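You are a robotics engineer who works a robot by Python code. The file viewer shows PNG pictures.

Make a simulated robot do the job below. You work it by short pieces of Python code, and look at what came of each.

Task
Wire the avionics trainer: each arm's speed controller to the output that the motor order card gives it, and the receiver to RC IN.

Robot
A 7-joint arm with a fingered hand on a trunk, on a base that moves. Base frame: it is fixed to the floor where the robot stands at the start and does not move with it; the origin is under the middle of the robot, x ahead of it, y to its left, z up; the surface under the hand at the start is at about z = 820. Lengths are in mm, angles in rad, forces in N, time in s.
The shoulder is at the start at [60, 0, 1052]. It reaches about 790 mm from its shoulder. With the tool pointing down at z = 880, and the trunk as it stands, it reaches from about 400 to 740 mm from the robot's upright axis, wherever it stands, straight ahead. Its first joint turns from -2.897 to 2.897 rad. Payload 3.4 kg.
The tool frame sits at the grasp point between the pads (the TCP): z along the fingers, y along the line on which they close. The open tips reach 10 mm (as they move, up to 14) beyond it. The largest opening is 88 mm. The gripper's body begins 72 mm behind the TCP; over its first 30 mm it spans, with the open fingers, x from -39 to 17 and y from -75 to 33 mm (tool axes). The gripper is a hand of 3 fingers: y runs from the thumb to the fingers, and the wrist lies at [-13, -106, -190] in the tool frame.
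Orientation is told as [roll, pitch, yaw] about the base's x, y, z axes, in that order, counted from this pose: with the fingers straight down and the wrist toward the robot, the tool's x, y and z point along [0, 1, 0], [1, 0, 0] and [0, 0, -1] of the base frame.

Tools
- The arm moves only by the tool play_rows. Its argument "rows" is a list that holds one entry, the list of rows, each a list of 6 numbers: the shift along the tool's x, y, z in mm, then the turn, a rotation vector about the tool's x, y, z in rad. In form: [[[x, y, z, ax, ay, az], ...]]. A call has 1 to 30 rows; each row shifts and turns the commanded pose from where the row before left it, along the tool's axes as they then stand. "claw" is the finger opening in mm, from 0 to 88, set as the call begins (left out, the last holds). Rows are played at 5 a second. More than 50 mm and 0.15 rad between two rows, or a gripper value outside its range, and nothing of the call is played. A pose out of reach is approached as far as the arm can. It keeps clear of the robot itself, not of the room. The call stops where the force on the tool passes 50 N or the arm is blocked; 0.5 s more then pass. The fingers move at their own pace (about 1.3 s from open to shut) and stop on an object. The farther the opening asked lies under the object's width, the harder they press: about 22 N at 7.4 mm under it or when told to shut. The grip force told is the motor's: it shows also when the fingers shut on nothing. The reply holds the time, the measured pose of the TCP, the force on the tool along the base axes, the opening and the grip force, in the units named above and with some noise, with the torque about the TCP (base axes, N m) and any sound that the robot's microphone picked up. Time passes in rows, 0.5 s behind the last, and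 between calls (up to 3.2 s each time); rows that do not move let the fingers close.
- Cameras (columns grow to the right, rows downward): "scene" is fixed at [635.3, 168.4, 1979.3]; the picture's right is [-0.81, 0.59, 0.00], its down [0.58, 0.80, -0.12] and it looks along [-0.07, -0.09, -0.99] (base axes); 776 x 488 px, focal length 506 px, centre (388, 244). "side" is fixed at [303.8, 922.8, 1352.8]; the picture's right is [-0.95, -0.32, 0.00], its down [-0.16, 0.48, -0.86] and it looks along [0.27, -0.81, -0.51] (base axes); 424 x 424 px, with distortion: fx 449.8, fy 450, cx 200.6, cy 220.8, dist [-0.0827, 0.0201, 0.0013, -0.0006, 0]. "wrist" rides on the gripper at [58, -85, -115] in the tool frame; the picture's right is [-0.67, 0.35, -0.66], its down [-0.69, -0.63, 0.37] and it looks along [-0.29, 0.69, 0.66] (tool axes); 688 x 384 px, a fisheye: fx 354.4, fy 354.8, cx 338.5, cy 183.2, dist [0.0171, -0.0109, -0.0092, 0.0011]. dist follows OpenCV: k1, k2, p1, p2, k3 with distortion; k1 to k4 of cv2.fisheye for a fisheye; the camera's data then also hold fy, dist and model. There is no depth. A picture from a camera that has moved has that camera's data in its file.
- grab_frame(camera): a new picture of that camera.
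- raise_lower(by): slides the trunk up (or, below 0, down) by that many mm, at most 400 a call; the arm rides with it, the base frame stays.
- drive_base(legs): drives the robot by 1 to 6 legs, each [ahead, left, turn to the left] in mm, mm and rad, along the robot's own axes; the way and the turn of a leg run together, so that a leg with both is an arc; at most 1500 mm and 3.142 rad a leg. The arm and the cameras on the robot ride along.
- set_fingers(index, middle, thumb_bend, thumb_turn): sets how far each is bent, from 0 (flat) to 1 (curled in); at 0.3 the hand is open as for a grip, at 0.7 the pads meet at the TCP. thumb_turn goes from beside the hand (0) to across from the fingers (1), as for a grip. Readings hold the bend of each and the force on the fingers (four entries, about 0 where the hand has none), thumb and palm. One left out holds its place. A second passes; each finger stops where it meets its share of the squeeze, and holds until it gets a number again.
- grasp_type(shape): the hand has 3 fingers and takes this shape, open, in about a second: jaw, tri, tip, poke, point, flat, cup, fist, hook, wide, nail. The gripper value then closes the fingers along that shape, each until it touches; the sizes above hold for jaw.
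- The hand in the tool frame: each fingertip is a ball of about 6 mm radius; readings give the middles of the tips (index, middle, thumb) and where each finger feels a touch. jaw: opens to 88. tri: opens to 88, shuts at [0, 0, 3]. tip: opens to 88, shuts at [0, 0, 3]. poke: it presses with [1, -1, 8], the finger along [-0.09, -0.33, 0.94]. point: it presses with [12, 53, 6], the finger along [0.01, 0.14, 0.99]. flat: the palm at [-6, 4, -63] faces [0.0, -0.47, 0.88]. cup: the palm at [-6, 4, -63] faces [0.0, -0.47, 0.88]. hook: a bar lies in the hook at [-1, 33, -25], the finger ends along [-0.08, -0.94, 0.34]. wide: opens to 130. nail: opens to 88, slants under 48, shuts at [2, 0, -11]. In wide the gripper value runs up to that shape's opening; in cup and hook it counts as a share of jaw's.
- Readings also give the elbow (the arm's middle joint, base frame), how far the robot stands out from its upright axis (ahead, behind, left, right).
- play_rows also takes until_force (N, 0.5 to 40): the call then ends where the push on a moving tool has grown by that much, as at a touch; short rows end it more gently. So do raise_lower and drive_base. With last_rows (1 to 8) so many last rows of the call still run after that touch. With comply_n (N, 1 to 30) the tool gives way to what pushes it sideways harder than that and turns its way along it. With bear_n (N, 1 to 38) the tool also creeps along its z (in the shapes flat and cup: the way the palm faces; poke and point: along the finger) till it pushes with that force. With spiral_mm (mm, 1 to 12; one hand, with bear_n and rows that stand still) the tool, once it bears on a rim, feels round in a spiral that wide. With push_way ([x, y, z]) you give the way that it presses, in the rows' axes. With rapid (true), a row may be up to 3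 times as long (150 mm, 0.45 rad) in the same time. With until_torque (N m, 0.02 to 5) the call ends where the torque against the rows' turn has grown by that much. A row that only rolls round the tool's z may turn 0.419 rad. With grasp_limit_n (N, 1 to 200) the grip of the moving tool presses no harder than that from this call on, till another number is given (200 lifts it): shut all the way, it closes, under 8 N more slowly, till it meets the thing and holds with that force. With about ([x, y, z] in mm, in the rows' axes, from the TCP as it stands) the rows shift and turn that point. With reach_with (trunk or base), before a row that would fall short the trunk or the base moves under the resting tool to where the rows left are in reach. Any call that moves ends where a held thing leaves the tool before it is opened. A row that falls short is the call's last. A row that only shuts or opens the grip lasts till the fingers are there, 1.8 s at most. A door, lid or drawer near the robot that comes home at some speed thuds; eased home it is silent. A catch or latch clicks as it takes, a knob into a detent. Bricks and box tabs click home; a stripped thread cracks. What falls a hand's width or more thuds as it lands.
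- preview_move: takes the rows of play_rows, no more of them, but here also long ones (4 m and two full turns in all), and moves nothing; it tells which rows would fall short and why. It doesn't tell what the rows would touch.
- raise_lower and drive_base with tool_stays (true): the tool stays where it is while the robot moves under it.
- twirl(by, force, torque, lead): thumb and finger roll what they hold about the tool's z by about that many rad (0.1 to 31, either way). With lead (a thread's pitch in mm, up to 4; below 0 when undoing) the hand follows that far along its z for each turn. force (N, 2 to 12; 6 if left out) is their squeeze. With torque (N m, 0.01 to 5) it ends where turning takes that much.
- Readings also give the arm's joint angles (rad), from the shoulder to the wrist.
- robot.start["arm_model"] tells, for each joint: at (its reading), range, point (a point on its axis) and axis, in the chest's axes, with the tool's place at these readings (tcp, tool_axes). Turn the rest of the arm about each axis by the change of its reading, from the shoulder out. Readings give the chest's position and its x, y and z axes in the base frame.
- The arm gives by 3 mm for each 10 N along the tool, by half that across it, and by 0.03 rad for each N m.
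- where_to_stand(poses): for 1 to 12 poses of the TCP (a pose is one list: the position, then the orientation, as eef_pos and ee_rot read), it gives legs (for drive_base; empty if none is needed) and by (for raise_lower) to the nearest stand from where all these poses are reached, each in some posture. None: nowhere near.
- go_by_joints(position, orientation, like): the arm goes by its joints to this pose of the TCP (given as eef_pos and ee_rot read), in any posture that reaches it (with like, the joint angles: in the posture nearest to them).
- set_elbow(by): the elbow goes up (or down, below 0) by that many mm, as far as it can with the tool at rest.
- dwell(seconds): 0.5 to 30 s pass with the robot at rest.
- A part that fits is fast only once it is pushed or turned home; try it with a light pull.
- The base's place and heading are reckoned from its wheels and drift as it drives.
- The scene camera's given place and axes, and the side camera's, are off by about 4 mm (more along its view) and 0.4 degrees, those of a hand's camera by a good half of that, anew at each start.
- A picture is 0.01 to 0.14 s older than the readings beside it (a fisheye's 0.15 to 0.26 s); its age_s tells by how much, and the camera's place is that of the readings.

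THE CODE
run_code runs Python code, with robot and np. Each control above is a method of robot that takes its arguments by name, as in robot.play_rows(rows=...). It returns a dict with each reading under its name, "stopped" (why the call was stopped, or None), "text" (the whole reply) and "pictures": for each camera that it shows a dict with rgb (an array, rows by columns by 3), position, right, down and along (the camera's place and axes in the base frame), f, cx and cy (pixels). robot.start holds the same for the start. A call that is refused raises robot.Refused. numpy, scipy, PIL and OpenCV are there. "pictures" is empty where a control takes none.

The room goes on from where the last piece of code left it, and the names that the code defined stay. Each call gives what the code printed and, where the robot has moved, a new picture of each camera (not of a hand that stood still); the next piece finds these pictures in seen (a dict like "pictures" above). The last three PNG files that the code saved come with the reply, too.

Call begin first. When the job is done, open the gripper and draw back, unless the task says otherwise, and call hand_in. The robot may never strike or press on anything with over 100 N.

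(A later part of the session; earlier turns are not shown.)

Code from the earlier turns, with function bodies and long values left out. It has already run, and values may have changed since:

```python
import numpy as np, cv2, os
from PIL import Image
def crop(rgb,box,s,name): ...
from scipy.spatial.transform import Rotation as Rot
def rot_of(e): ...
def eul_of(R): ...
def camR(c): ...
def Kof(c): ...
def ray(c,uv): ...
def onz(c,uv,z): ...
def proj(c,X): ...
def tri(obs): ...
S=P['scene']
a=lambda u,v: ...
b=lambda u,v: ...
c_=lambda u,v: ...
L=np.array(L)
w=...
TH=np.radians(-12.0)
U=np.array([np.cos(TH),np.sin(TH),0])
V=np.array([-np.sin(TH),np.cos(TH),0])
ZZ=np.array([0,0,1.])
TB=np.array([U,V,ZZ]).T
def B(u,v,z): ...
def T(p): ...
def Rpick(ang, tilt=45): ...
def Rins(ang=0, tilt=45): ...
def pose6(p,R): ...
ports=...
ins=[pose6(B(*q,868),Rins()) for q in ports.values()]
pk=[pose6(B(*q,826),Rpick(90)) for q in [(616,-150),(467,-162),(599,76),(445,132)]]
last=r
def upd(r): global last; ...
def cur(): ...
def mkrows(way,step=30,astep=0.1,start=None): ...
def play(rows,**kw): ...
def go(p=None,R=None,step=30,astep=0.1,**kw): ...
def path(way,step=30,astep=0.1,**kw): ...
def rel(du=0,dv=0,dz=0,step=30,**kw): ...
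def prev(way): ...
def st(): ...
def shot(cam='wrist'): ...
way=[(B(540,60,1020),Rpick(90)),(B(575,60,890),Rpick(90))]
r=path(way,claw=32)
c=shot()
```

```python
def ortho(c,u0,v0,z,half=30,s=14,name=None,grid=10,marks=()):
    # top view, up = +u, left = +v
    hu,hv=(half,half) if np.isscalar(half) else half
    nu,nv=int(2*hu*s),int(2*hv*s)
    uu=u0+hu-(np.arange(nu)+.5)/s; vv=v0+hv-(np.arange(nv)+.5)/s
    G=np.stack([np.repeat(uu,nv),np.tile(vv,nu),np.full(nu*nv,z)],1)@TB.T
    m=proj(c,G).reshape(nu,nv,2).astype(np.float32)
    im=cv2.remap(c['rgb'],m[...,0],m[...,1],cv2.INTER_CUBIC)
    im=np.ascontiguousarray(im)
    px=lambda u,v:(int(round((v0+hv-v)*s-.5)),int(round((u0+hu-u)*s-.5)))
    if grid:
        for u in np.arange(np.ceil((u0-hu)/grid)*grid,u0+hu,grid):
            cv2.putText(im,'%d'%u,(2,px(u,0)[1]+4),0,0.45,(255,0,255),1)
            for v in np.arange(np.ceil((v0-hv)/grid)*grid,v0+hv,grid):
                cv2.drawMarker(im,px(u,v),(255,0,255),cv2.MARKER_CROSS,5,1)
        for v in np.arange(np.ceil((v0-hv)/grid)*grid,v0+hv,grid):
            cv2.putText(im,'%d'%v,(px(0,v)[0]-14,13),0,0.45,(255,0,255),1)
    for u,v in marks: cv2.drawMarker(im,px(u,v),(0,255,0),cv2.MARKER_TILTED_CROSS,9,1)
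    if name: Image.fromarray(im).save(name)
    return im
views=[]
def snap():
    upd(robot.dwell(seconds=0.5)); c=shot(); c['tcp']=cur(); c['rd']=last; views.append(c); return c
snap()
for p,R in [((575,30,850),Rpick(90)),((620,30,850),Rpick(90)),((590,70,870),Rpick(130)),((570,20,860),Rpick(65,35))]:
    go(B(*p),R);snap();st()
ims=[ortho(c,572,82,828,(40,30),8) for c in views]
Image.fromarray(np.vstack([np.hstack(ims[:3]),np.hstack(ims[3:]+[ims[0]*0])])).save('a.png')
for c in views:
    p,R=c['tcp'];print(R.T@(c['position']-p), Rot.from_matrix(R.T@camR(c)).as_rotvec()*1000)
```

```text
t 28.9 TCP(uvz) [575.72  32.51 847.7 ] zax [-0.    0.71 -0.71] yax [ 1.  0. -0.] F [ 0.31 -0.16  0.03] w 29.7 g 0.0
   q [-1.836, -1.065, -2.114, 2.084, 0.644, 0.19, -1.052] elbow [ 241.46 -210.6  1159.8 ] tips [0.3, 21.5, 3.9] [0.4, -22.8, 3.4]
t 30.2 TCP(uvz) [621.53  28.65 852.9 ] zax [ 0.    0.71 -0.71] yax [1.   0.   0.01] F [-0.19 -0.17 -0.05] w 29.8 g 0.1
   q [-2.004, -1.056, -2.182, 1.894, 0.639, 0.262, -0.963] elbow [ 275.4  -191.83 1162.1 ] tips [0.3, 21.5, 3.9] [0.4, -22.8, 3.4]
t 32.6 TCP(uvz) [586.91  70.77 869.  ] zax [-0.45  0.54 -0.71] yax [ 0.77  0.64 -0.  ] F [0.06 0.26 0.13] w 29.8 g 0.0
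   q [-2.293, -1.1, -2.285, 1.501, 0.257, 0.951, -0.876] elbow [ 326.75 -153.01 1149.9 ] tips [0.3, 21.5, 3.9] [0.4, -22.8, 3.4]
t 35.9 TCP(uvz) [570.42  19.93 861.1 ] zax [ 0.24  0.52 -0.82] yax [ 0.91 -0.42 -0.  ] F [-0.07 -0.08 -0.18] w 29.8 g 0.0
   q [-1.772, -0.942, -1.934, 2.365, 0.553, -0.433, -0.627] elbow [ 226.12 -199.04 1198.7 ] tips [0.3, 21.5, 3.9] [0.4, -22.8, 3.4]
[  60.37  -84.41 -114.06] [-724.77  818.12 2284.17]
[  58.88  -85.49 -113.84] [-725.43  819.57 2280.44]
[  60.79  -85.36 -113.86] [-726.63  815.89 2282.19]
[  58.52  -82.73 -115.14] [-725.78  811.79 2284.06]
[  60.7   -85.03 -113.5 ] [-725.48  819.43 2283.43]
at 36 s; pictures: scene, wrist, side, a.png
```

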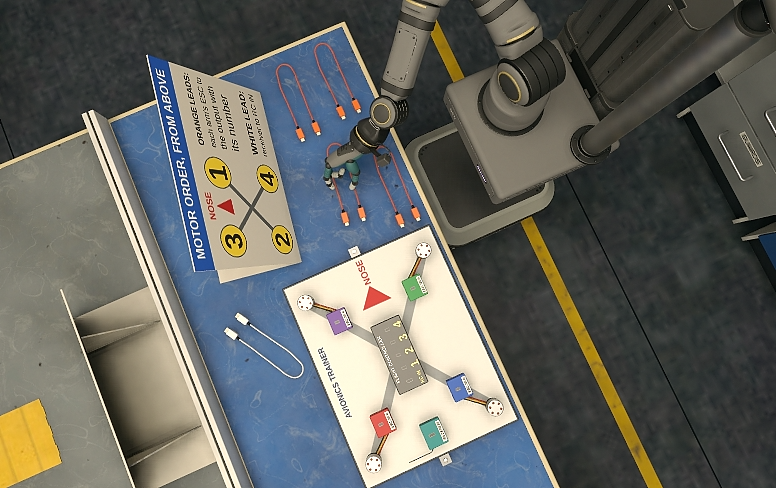

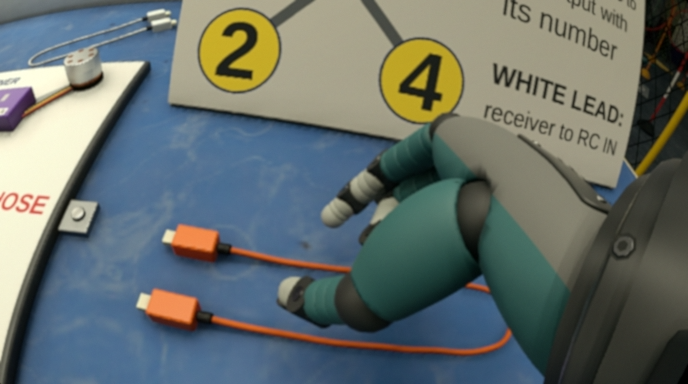

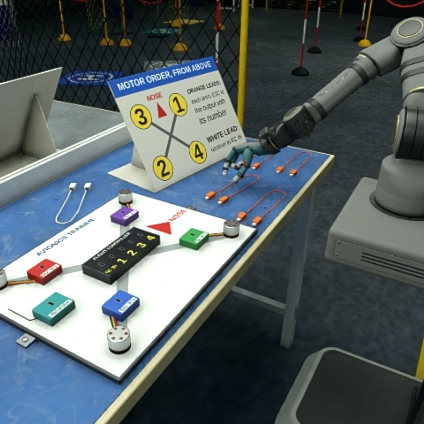

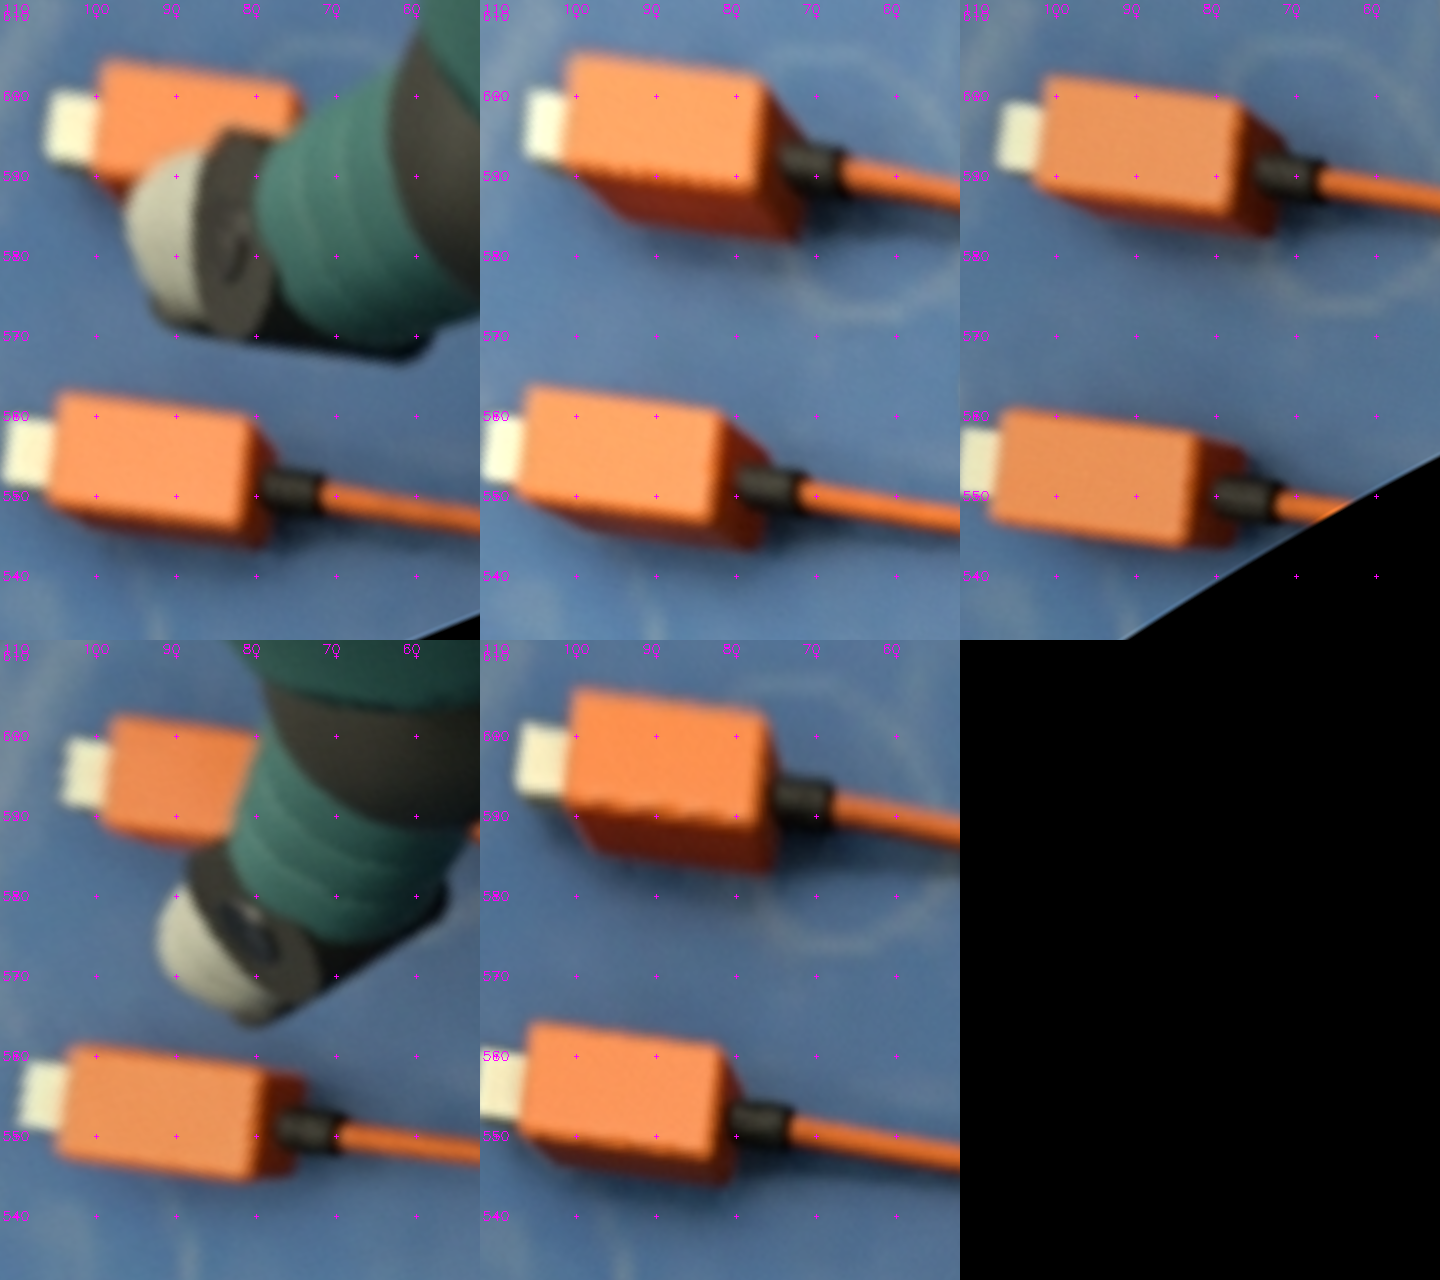

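```python
AM=robot.start['arm_model']
def fk(q,full=False):
    Rm=np.eye(3);t=np.zeros(3);pts=[]
    for i in range(7):
        ax=np.array(AM['axis'][i]);ax=ax/np.linalg.norm(ax);pt=np.array(AM['point'][i])
        pts.append(Rm@pt+t)
        Ri=Rot.from_rotvec(ax*(q[i]-AM['at'][i])).as_matrix()
        t=Rm@(pt-Ri@pt)+t;Rm=Rm@Ri
    p=Rm@np.array(AM['tcp'])+t;R=Rm@np.array(AM['tool_axes']).T
    return (p,R,pts) if full else (p,R)
L=[]
for i in range(10):
    s=1 if i%2==0 else -1
    r=upd(robot.play_rows(rows=[[[3*s,0,0,0,0,0],[0]*6]]));c=shot()
    p,R=fk(r['joint angles']);Rc=np.array(r['chest axes']).T
    L.append(np.r_[T(r['eef_pos']),T(c['position']),T(Rc@p),T(r['chest position']),np.array(r['ee_rot'])*1000,c['along']*1000,r['fingertips'][0]])
L=np.array(L);print(L[::2]-L[::2].mean(0));print(L[1::2]-L[1::2].mean(0));print(L[::2].mean(0)-L[1::2].mean(0));print(L[1::2].mean(0))
```

```text
[[ 1.23 -0.58 -0.06 -0.71  0.63  0.16  0.66  0.13 -0.02  0.04  0.01  0.    0.    0.   -0.4   0.1  -1.4   0.68  0.    0.    0.  ]
 [-0.    0.39  0.74  0.13 -0.42  0.36  0.71 -0.18  0.41 -0.06 -0.01  0.    0.    0.   -0.4   0.3  -0.5   0.48  0.    0.    0.  ]
 [-0.44 -0.42 -0.06  0.   -1.27 -0.24 -1.23 -0.24 -0.35 -0.06 -0.01  0.    0.    0.    1.6   0.2   1.6  -0.42  0.    0.    0.  ]
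 [-0.58 -0.25  0.44  0.84  0.55  0.76  0.11  0.14  0.32  0.04  0.01  0.    0.    0.   -0.4  -0.2   0.4  -0.42  0.    0.    0.  ]
 [-0.2   0.86 -1.06 -0.27  0.51 -1.04 -0.25  0.15 -0.35  0.04  0.01  0.    0.    0.   -0.4  -0.4  -0.1  -0.32  0.    0.    0.  ]]
[[ 1.25 -0.12 -0.78  0.77 -0.45 -0.16  1.42  0.03 -0.07 -0.01  0.04  0.    0.    1.6   0.    0.04  0.28 -0.04  0.    0.    0.  ]
 [ 0.18  1.08 -0.68 -0.4   0.73  0.34  0.16  0.47 -0.09  0.01 -0.06  0.    0.   -0.4   0.   -0.66 -0.82 -0.24  0.    0.    0.  ]
 [-0.31 -0.45  0.52  0.4  -0.63  0.24 -0.57  0.02  0.44 -0.01  0.04  0.    0.   -0.4   0.   -0.56  0.68 -0.74  0.    0.    0.  ]
 [-0.55 -0.3   0.12 -1.22  0.25 -0.06 -0.5  -0.46 -0.11  0.01 -0.06  0.    0.   -0.4   0.    0.74 -1.02  1.06  0.    0.    0.  ]
 [-0.57 -0.2   0.82  0.45  0.1  -0.36 -0.5  -0.05 -0.17 -0.01  0.04  0.    0.   -0.4   0.    0.44  0.88 -0.04  0.    0.    0.  ]]
[ 1.02  2.51  1.18  1.8   2.67  1.88  1.31  1.85  1.96  0.05  0.05  0.    0.   -0.4   0.4  -0.16 -1.32  0.38  0.    0.    0.  ]
[ 571.03   20.45  861.48  486.68   40.37  989.06  481.2     9.96 -190.77   90.7     9.53 1050.5   613.      4.4  -641.    642.06 -295.08 -707.56    0.3
   21.5     3.9 ]
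at 42 s; pictures: scene, wrist, side
```

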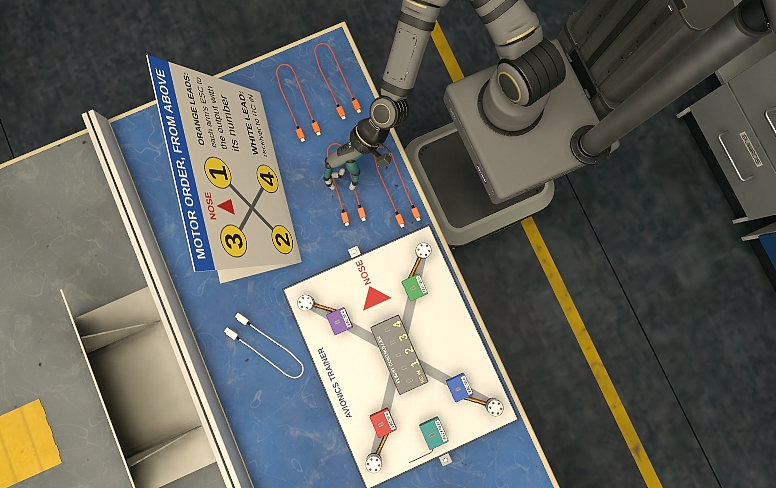

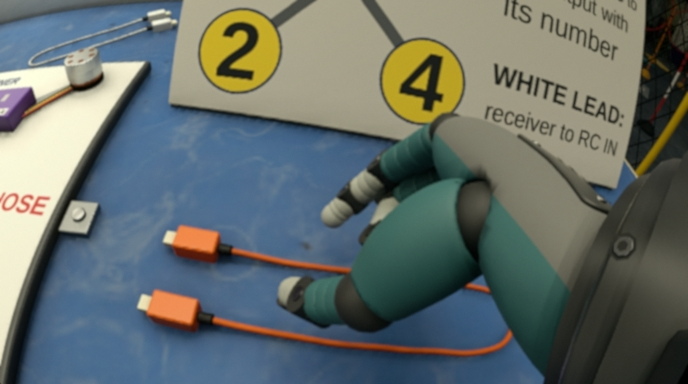

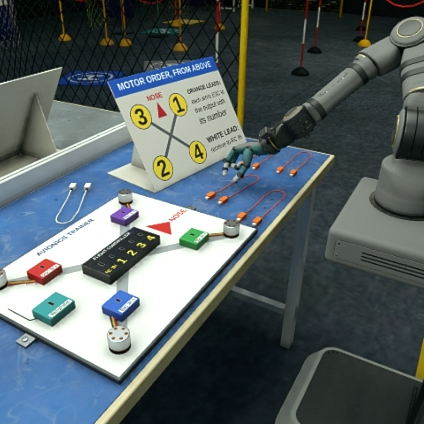

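```python
go(B(560,60,960),Rpick(90))
r=upd(robot.drive_base(legs=[[0,280,0]]));st();print(r['robot x, y, heading'],T(r['chest position']))
bviews=[]
for p,R in [((640,330,900),Rpick(90)),((680,400,900),Rpick(90)),((640,470,900),Rpick(90))]:
    print(prev([(B(*p),R)]).split('\n')[0])
    go(B(*p),R);bviews.append(snap());st()
Image.fromarray(np.vstack([c['rgb'] for c in bviews])).resize((1032,1728),Image.LANCZOS).save('a.png')
ims=[ortho(c,614,408,848,(30,85),8) for c in bviews]
Image.fromarray(np.vstack(ims)).save('b.png')
```

```text
t 45.6 TCP(uvz) [560.51 337.82 958.2 ] zax [ 0.    0.71 -0.71] yax [ 1. -0.  0.] F [-0.55 -0.32 -0.2 ] w 29.8 g 0.0
   q [-1.648, -0.728, -1.792, 2.211, 0.565, 0.288, -0.641] elbow [ 196.07  114.06 1240.1 ] tips [0.3, 21.5, 3.9] [0.4, -22.8, 3.4]
[149.4, 267.3, -0.213] [  89.73  291.63 1051.7 ]
every row is in reach
t 48.2 TCP(uvz) [641.21 333.81 900.7 ] zax [-0.    0.71 -0.71] yax [ 1.  0. -0.] F [ 0.13  0.18 -0.11] w 29.8 g 0.1
   q [-2.058, -0.965, -2.112, 1.855, 0.464, 0.276, -0.649] elbow [ 279.18  104.94 1186.2 ] tips [0.3, 21.5, 3.9] [0.4, -22.8, 3.4]
every row is in reach
t 49.8 TCP(uvz) [678.3  398.33 900.9 ] zax [-0.    0.71 -0.71] yax [ 1.  0. -0.] F [ 0.19 -0.34 -0.25] w 29.8 g 0.1
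   q [-2.321, -0.981, -2.175, 1.726, 0.478, 0.192, -0.539] elbow [ 323.43  142.56 1180.3 ] tips [0.3, 21.5, 3.9] [0.4, -22.8, 3.4]
every row is in reach
t 51.3 TCP(uvz) [642.75 467.96 898.2 ] zax [ 0.01  0.71 -0.71] yax [1.   0.   0.01] F [-0.53 -0.37 -0.39] w 29.8 g 0.1
   q [-2.356, -0.983, -2.072, 1.909, 0.492, -0.052, -0.517] elbow [ 331.12  152.07 1179.4 ] tips [0.3, 21.5, 3.9] [0.4, -22.8, 3.4]
at 51 s; pictures: scene, wrist, side, a.png, b.png
```

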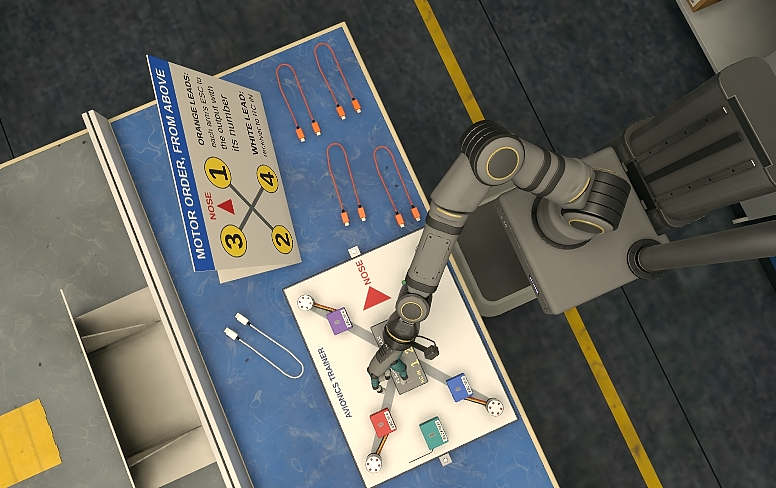

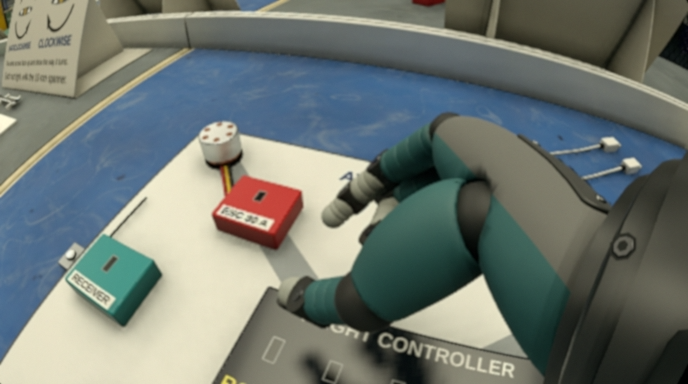

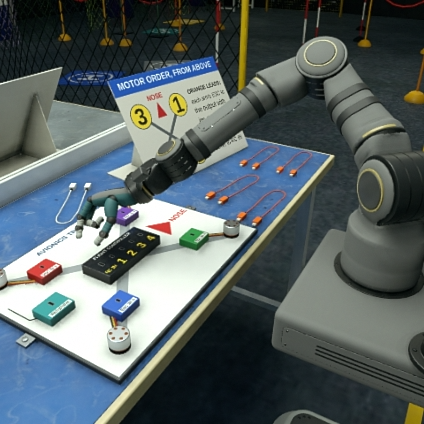

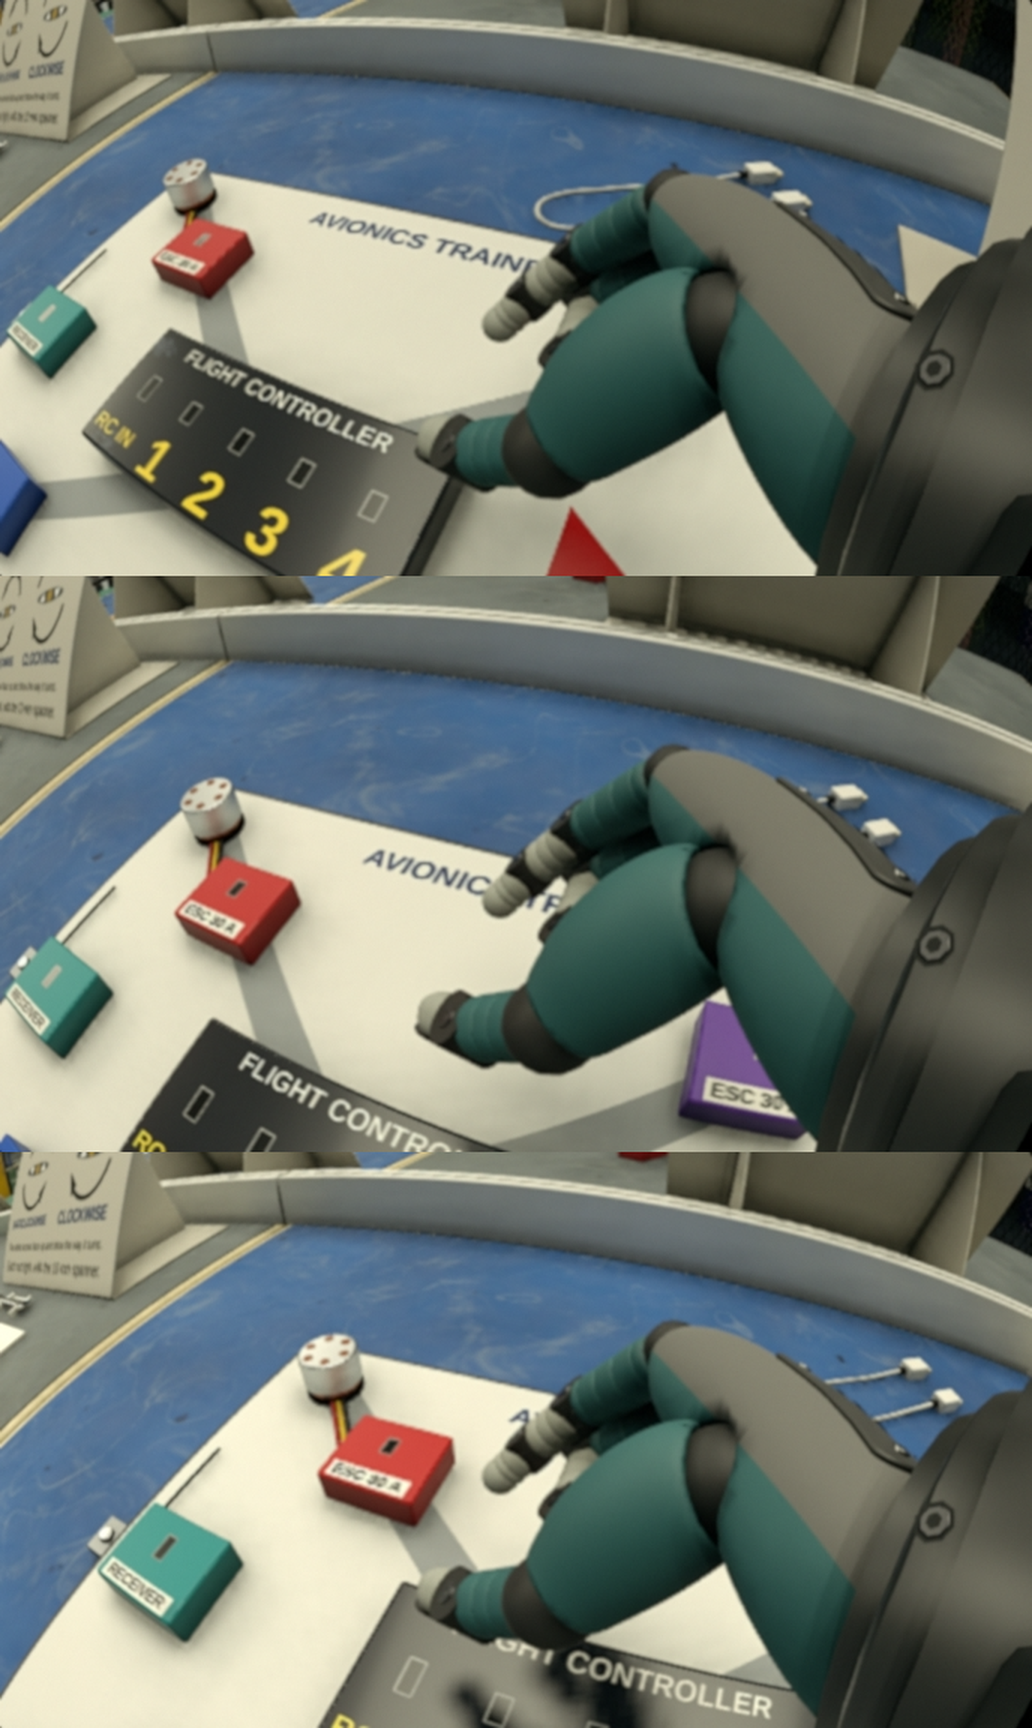

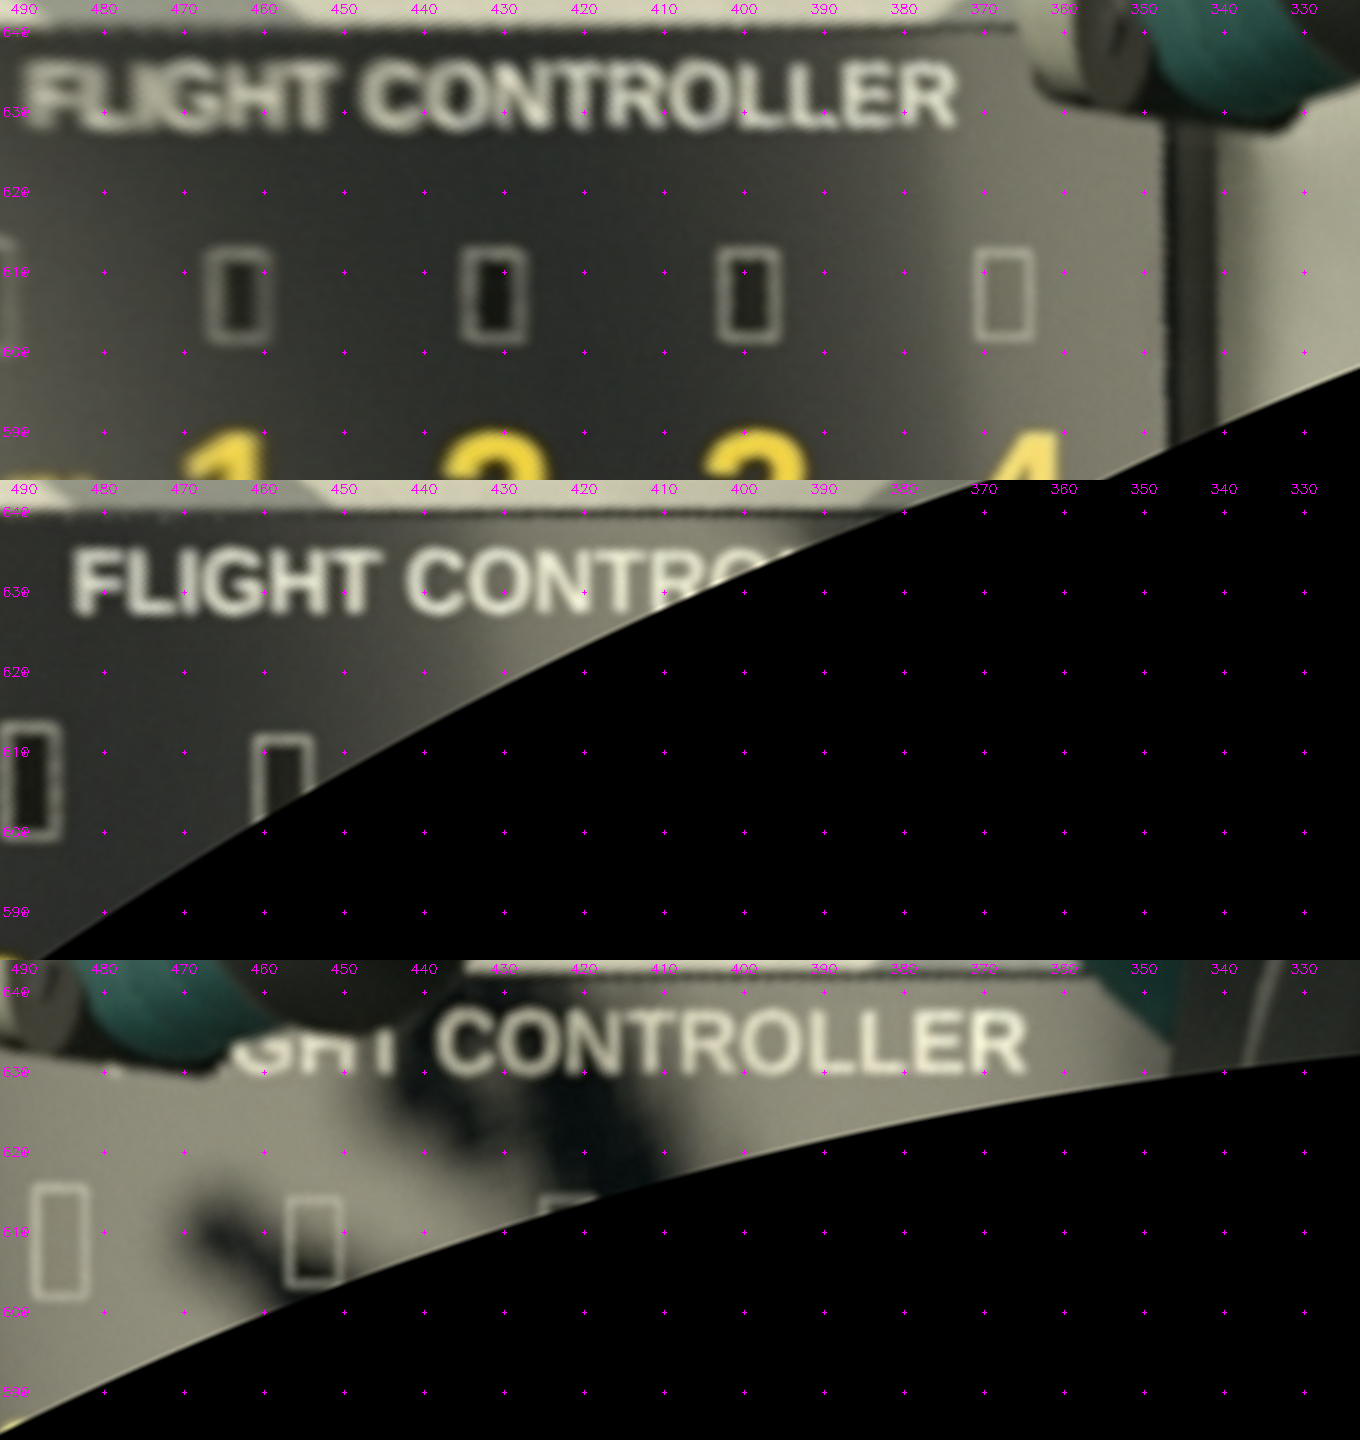

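```python
lst=[((590,420,900),Rpick(90)),((560,340,900),Rpick(90)),((600,260,900),Rpick(90)),((680,250,910),Rpick(90,35)),((620,400,920),Rpick(90,0)),((614,400,915),Rins(-90,55)),((614,348,895),Rins(-90,50)),((708,288,895),Rins(-90,50))]
print(prev([(B(*p),R) for p,R in lst]).split('\n')[0])
for p,R in lst:
    t=prev([(B(*p),R)]).split('\n')[0]
    if not t.startswith('every'): print(p,t);break
    go(B(*p),R);bviews.append(snap());st()
x=[c['rgb'] for c in bviews[3:]]
while len(x)<8: x.append(x[0]*0)
Image.fromarray(np.hstack([np.vstack(x[:4]),np.vstack(x[4:])])).save('a.png')
```

```text
every row is in reach
t 53.0 TCP(uvz) [588.96 421.87 899.  ] zax [-0.    0.7  -0.71] yax [ 1.   -0.   -0.01] F [-0.03 -0.02  0.  ] w 29.8 g 0.1
   q [-2.051, -0.948, -1.951, 2.149, 0.435, -0.04, -0.541] elbow [ 280.07  109.42 1194.5 ] tips [0.3, 21.5, 3.9] [0.4, -22.8, 3.4]
t 54.8 TCP(uvz) [558.58 340.68 900.5 ] zax [ 0.01  0.71 -0.71] yax [ 1. -0.  0.] F [-0.46 -0.04 -0.31] w 29.8 g 0.0
   q [-1.723, -0.969, -1.911, 2.227, 0.337, 0.129, -0.623] elbow [ 214.63   76.29 1191.1 ] tips [0.3, 21.5, 3.9] [0.4, -22.8, 3.4]
t 56.6 TCP(uvz) [599.62 256.78 902.3 ] zax [-0.    0.71 -0.7 ] yax [ 1.  0. -0.] F [-0.02 -0.05  0.15] w 29.8 g 0.0
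   q [-1.799, -0.963, -2.077, 1.899, 0.363, 0.438, -0.682] elbow [ 232.37   83.74 1185.7 ] tips [0.3, 21.5, 3.9] [0.4, -22.8, 3.4]
t 58.2 TCP(uvz) [680.09 249.96 910.7 ] zax [ 0.    0.57 -0.82] yax [1. 0. 0.] F [-0.09 -0.12 -0.17] w 29.8 g 0.1
   q [-2.168, -0.902, -2.274, 1.574, 0.255, 0.468, -0.49] elbow [ 291.62  125.78 1197.8 ] tips [0.3, 21.5, 3.9] [0.4, -22.8, 3.4]
t 60.6 TCP(uvz) [619.53 403.12 918.6 ] zax [-0.01  0.   -1.  ] yax [ 1.  0. -0.] F [-0.09 -0.07  0.16] w 29.8 g 0.0
   q [-2.813, -0.424, -2.463, 1.937, -1.112, 0.433, 1.154] elbow [ 280.59  269.53 1277.7 ] tips [0.3, 21.5, 3.9] [0.4, -22.8, 3.4]
t 63.7 TCP(uvz) [614.85 399.16 913.9 ] zax [ 0.   -0.57 -0.82] yax [ 1.  0. -0.] F [-0.03 -0.17  0.01] w 29.8 g 0.0
   q [-2.866, -0.822, -2.114, 1.782, -1.698, 1.328, 1.216] elbow [ 351.79  262.58 1217.  ] tips [0.3, 21.5, 3.9] [0.4, -22.8, 3.4]
t 65.2 TCP(uvz) [612.21 349.52 895.8 ] zax [-0.   -0.64 -0.77] yax [ 1. -0. -0.] F [-0.28  0.11  0.29] w 29.8 g 0.0
   q [-2.709, -0.93, -2.037, 1.873, -1.88, 1.417, 1.204] elbow [ 361.17  228.59 1201.2 ] tips [0.3, 21.5, 3.9] [0.4, -22.8, 3.4]
t 67.0 TCP(uvz) [708.85 288.28 892.1 ] zax [ 0.   -0.64 -0.77] yax [1. 0. 0.] F [-0.13 -0.01  0.06] w 29.8 g 0.1
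   q [-2.683, -1.105, -2.077, 1.499, -1.993, 1.271, 0.916] elbow [ 377.48  214.37 1153.2 ] tips [0.3, 21.5, 3.9] [0.4, -22.8, 3.4]
at 67 s; pictures: scene, wrist, side, a.png
```

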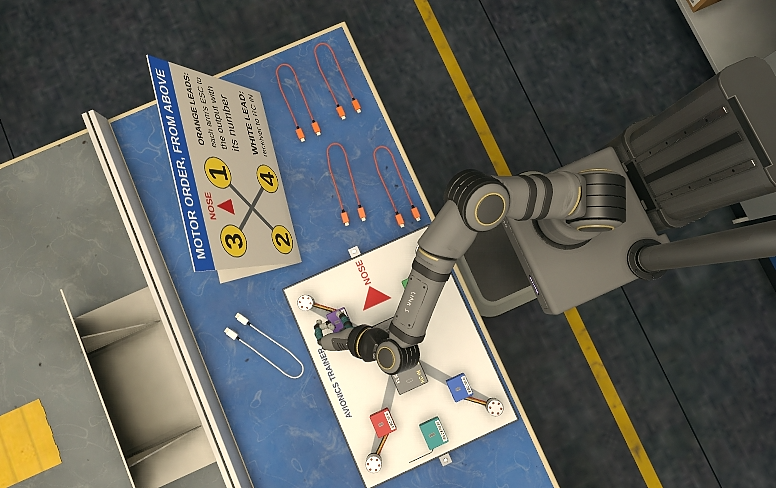

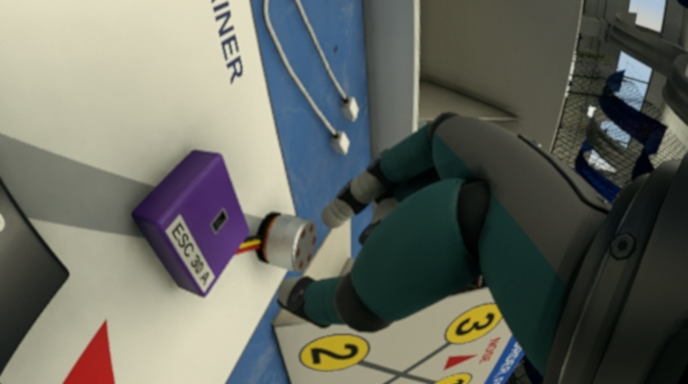

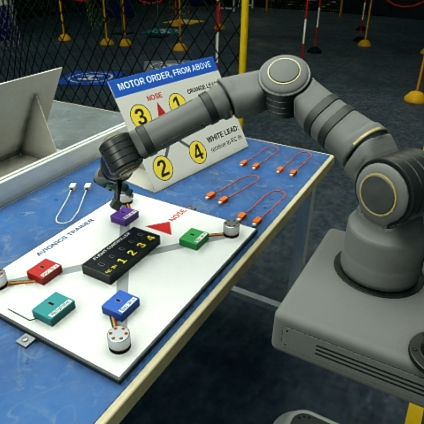

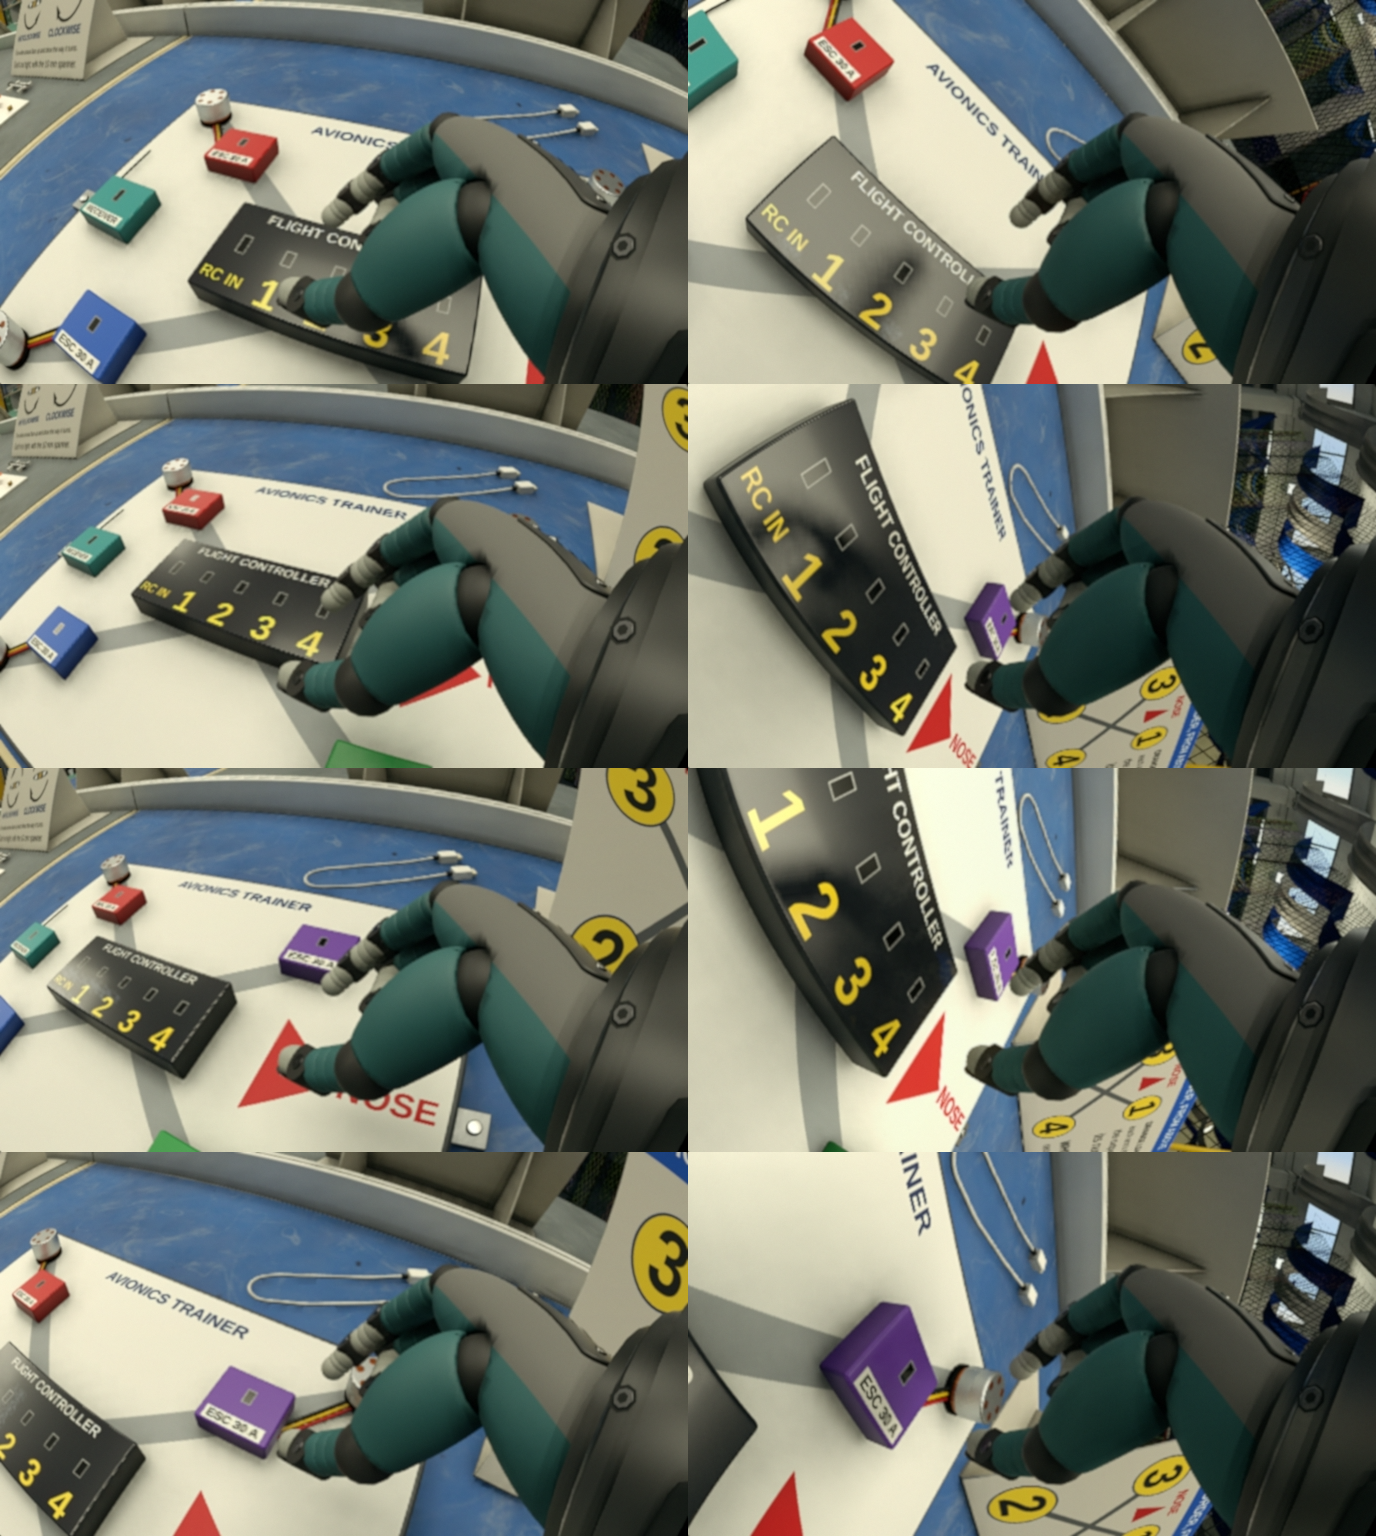

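```python
from scipy.optimize import least_squares
from scipy import ndimage as ndi
man={3:{'RC':(243,243),'1':(288,259),'4':(443,304),'red':(242,143),'rx':(119,195),'blue':(94,324)},
4:{'RC':(176,184),'1':(207,193),'2':(241,203),'3':(280,214),'red':(193,113),'rx':(94,160),'blue':(58,245)},
5:{'4':(181,239),'3':(151,226),'purple':(321,174),'red':(117,130),'rx':(32,173)},
6:{'purple':(248,244),'4':(82,316),'3':(52,289),'red':(40,133)},
7:{'RC':(131,196),'1':(172,236),'2':(215,272),'3':(256,306),'4':(295,335),'red':(169,46)},
8:{'RC':(128,88),'1':(158,153),'2':(187,206),'3':(213,249),'4':(234,284),'purple':(316,235)},
9:{'1':(154,17),'2':(180,100),'3':(206,167),'4':(227,221),'purple':(320,185)},10:{'purple':(219,220)},
0:{'RC':(100,258),'1':(127,275),'2':(161,294),'3':(201,315),'4':(249,337),'red':(135,160),'rx':(31,208)},
1:{'RC':(133,352),'red':(158,208),'rx':(35,267)},2:{'RC':(274,349),'red':(261,196),'rx':(110,263)}}
PT={}
for n in ['4','3','2','1','RC','purple','red','rx','blue']:
    X,e=tri([(bviews[i],m[n]) for i,m in man.items() if n in m]);PT[n]=T(X);print(n,T(X),e)
ims=[];lab=[]
for i in sorted(man):
    for n,uv in man[i].items():
        q=T(onz(bviews[i],uv,PT[n][2]));im=ortho(bviews[i],q[0],q[1],q[2],10,7,grid=0);cv2.putText(im,'%d %s'%(i,n),(2,12),0,.45,(255,0,255),1);ims.append(im)
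def mosaic(ims,nc,name):
    ims=list(ims)
    while len(ims)%nc: ims.append(ims[0]*0)
    Image.fromarray(np.vstack([np.hstack(ims[i:i+nc]) for i in range(0,len(ims),nc)])).save(name)
mosaic(ims,9,'a.png')
```

```text
4 [605.6  363.77 854.74] [2.58, 1.01, 0.83, 0.93, 0.74, 1.97, 0.58]
3 [605.46 394.71 854.73] [0.38, 1.26, 0.42, 1.3, 0.55, 1.08, 0.42]
2 [604.89 424.95 854.95] [0.33, 1.06, 0.5, 1.06, 0.42]
1 [604.85 454.58 855.1 ] [2.5, 0.62, 0.96, 0.21, 1.61, 1.15]
RC [605.38 484.14 855.44] [1.39, 2.26, 1.03, 0.81, 1.29, 1.17, 1.98]
purple [700.88 304.77 850.67] [1.27, 1.15, 0.4, 0.96, 0.89]
red [699.18 543.55 852.67] [0.91, 2.24, 3.21, 0.72, 1.29, 0.73, 2.12, 2.76]
rx [608.66 614.02 847.37] [2.67, 2.56, 4.6, 3.7, 0.82, 2.32]
blue [514.65 543.91 851.85] [1.43, 1.43]
at 67 s; pictures: a.png
```

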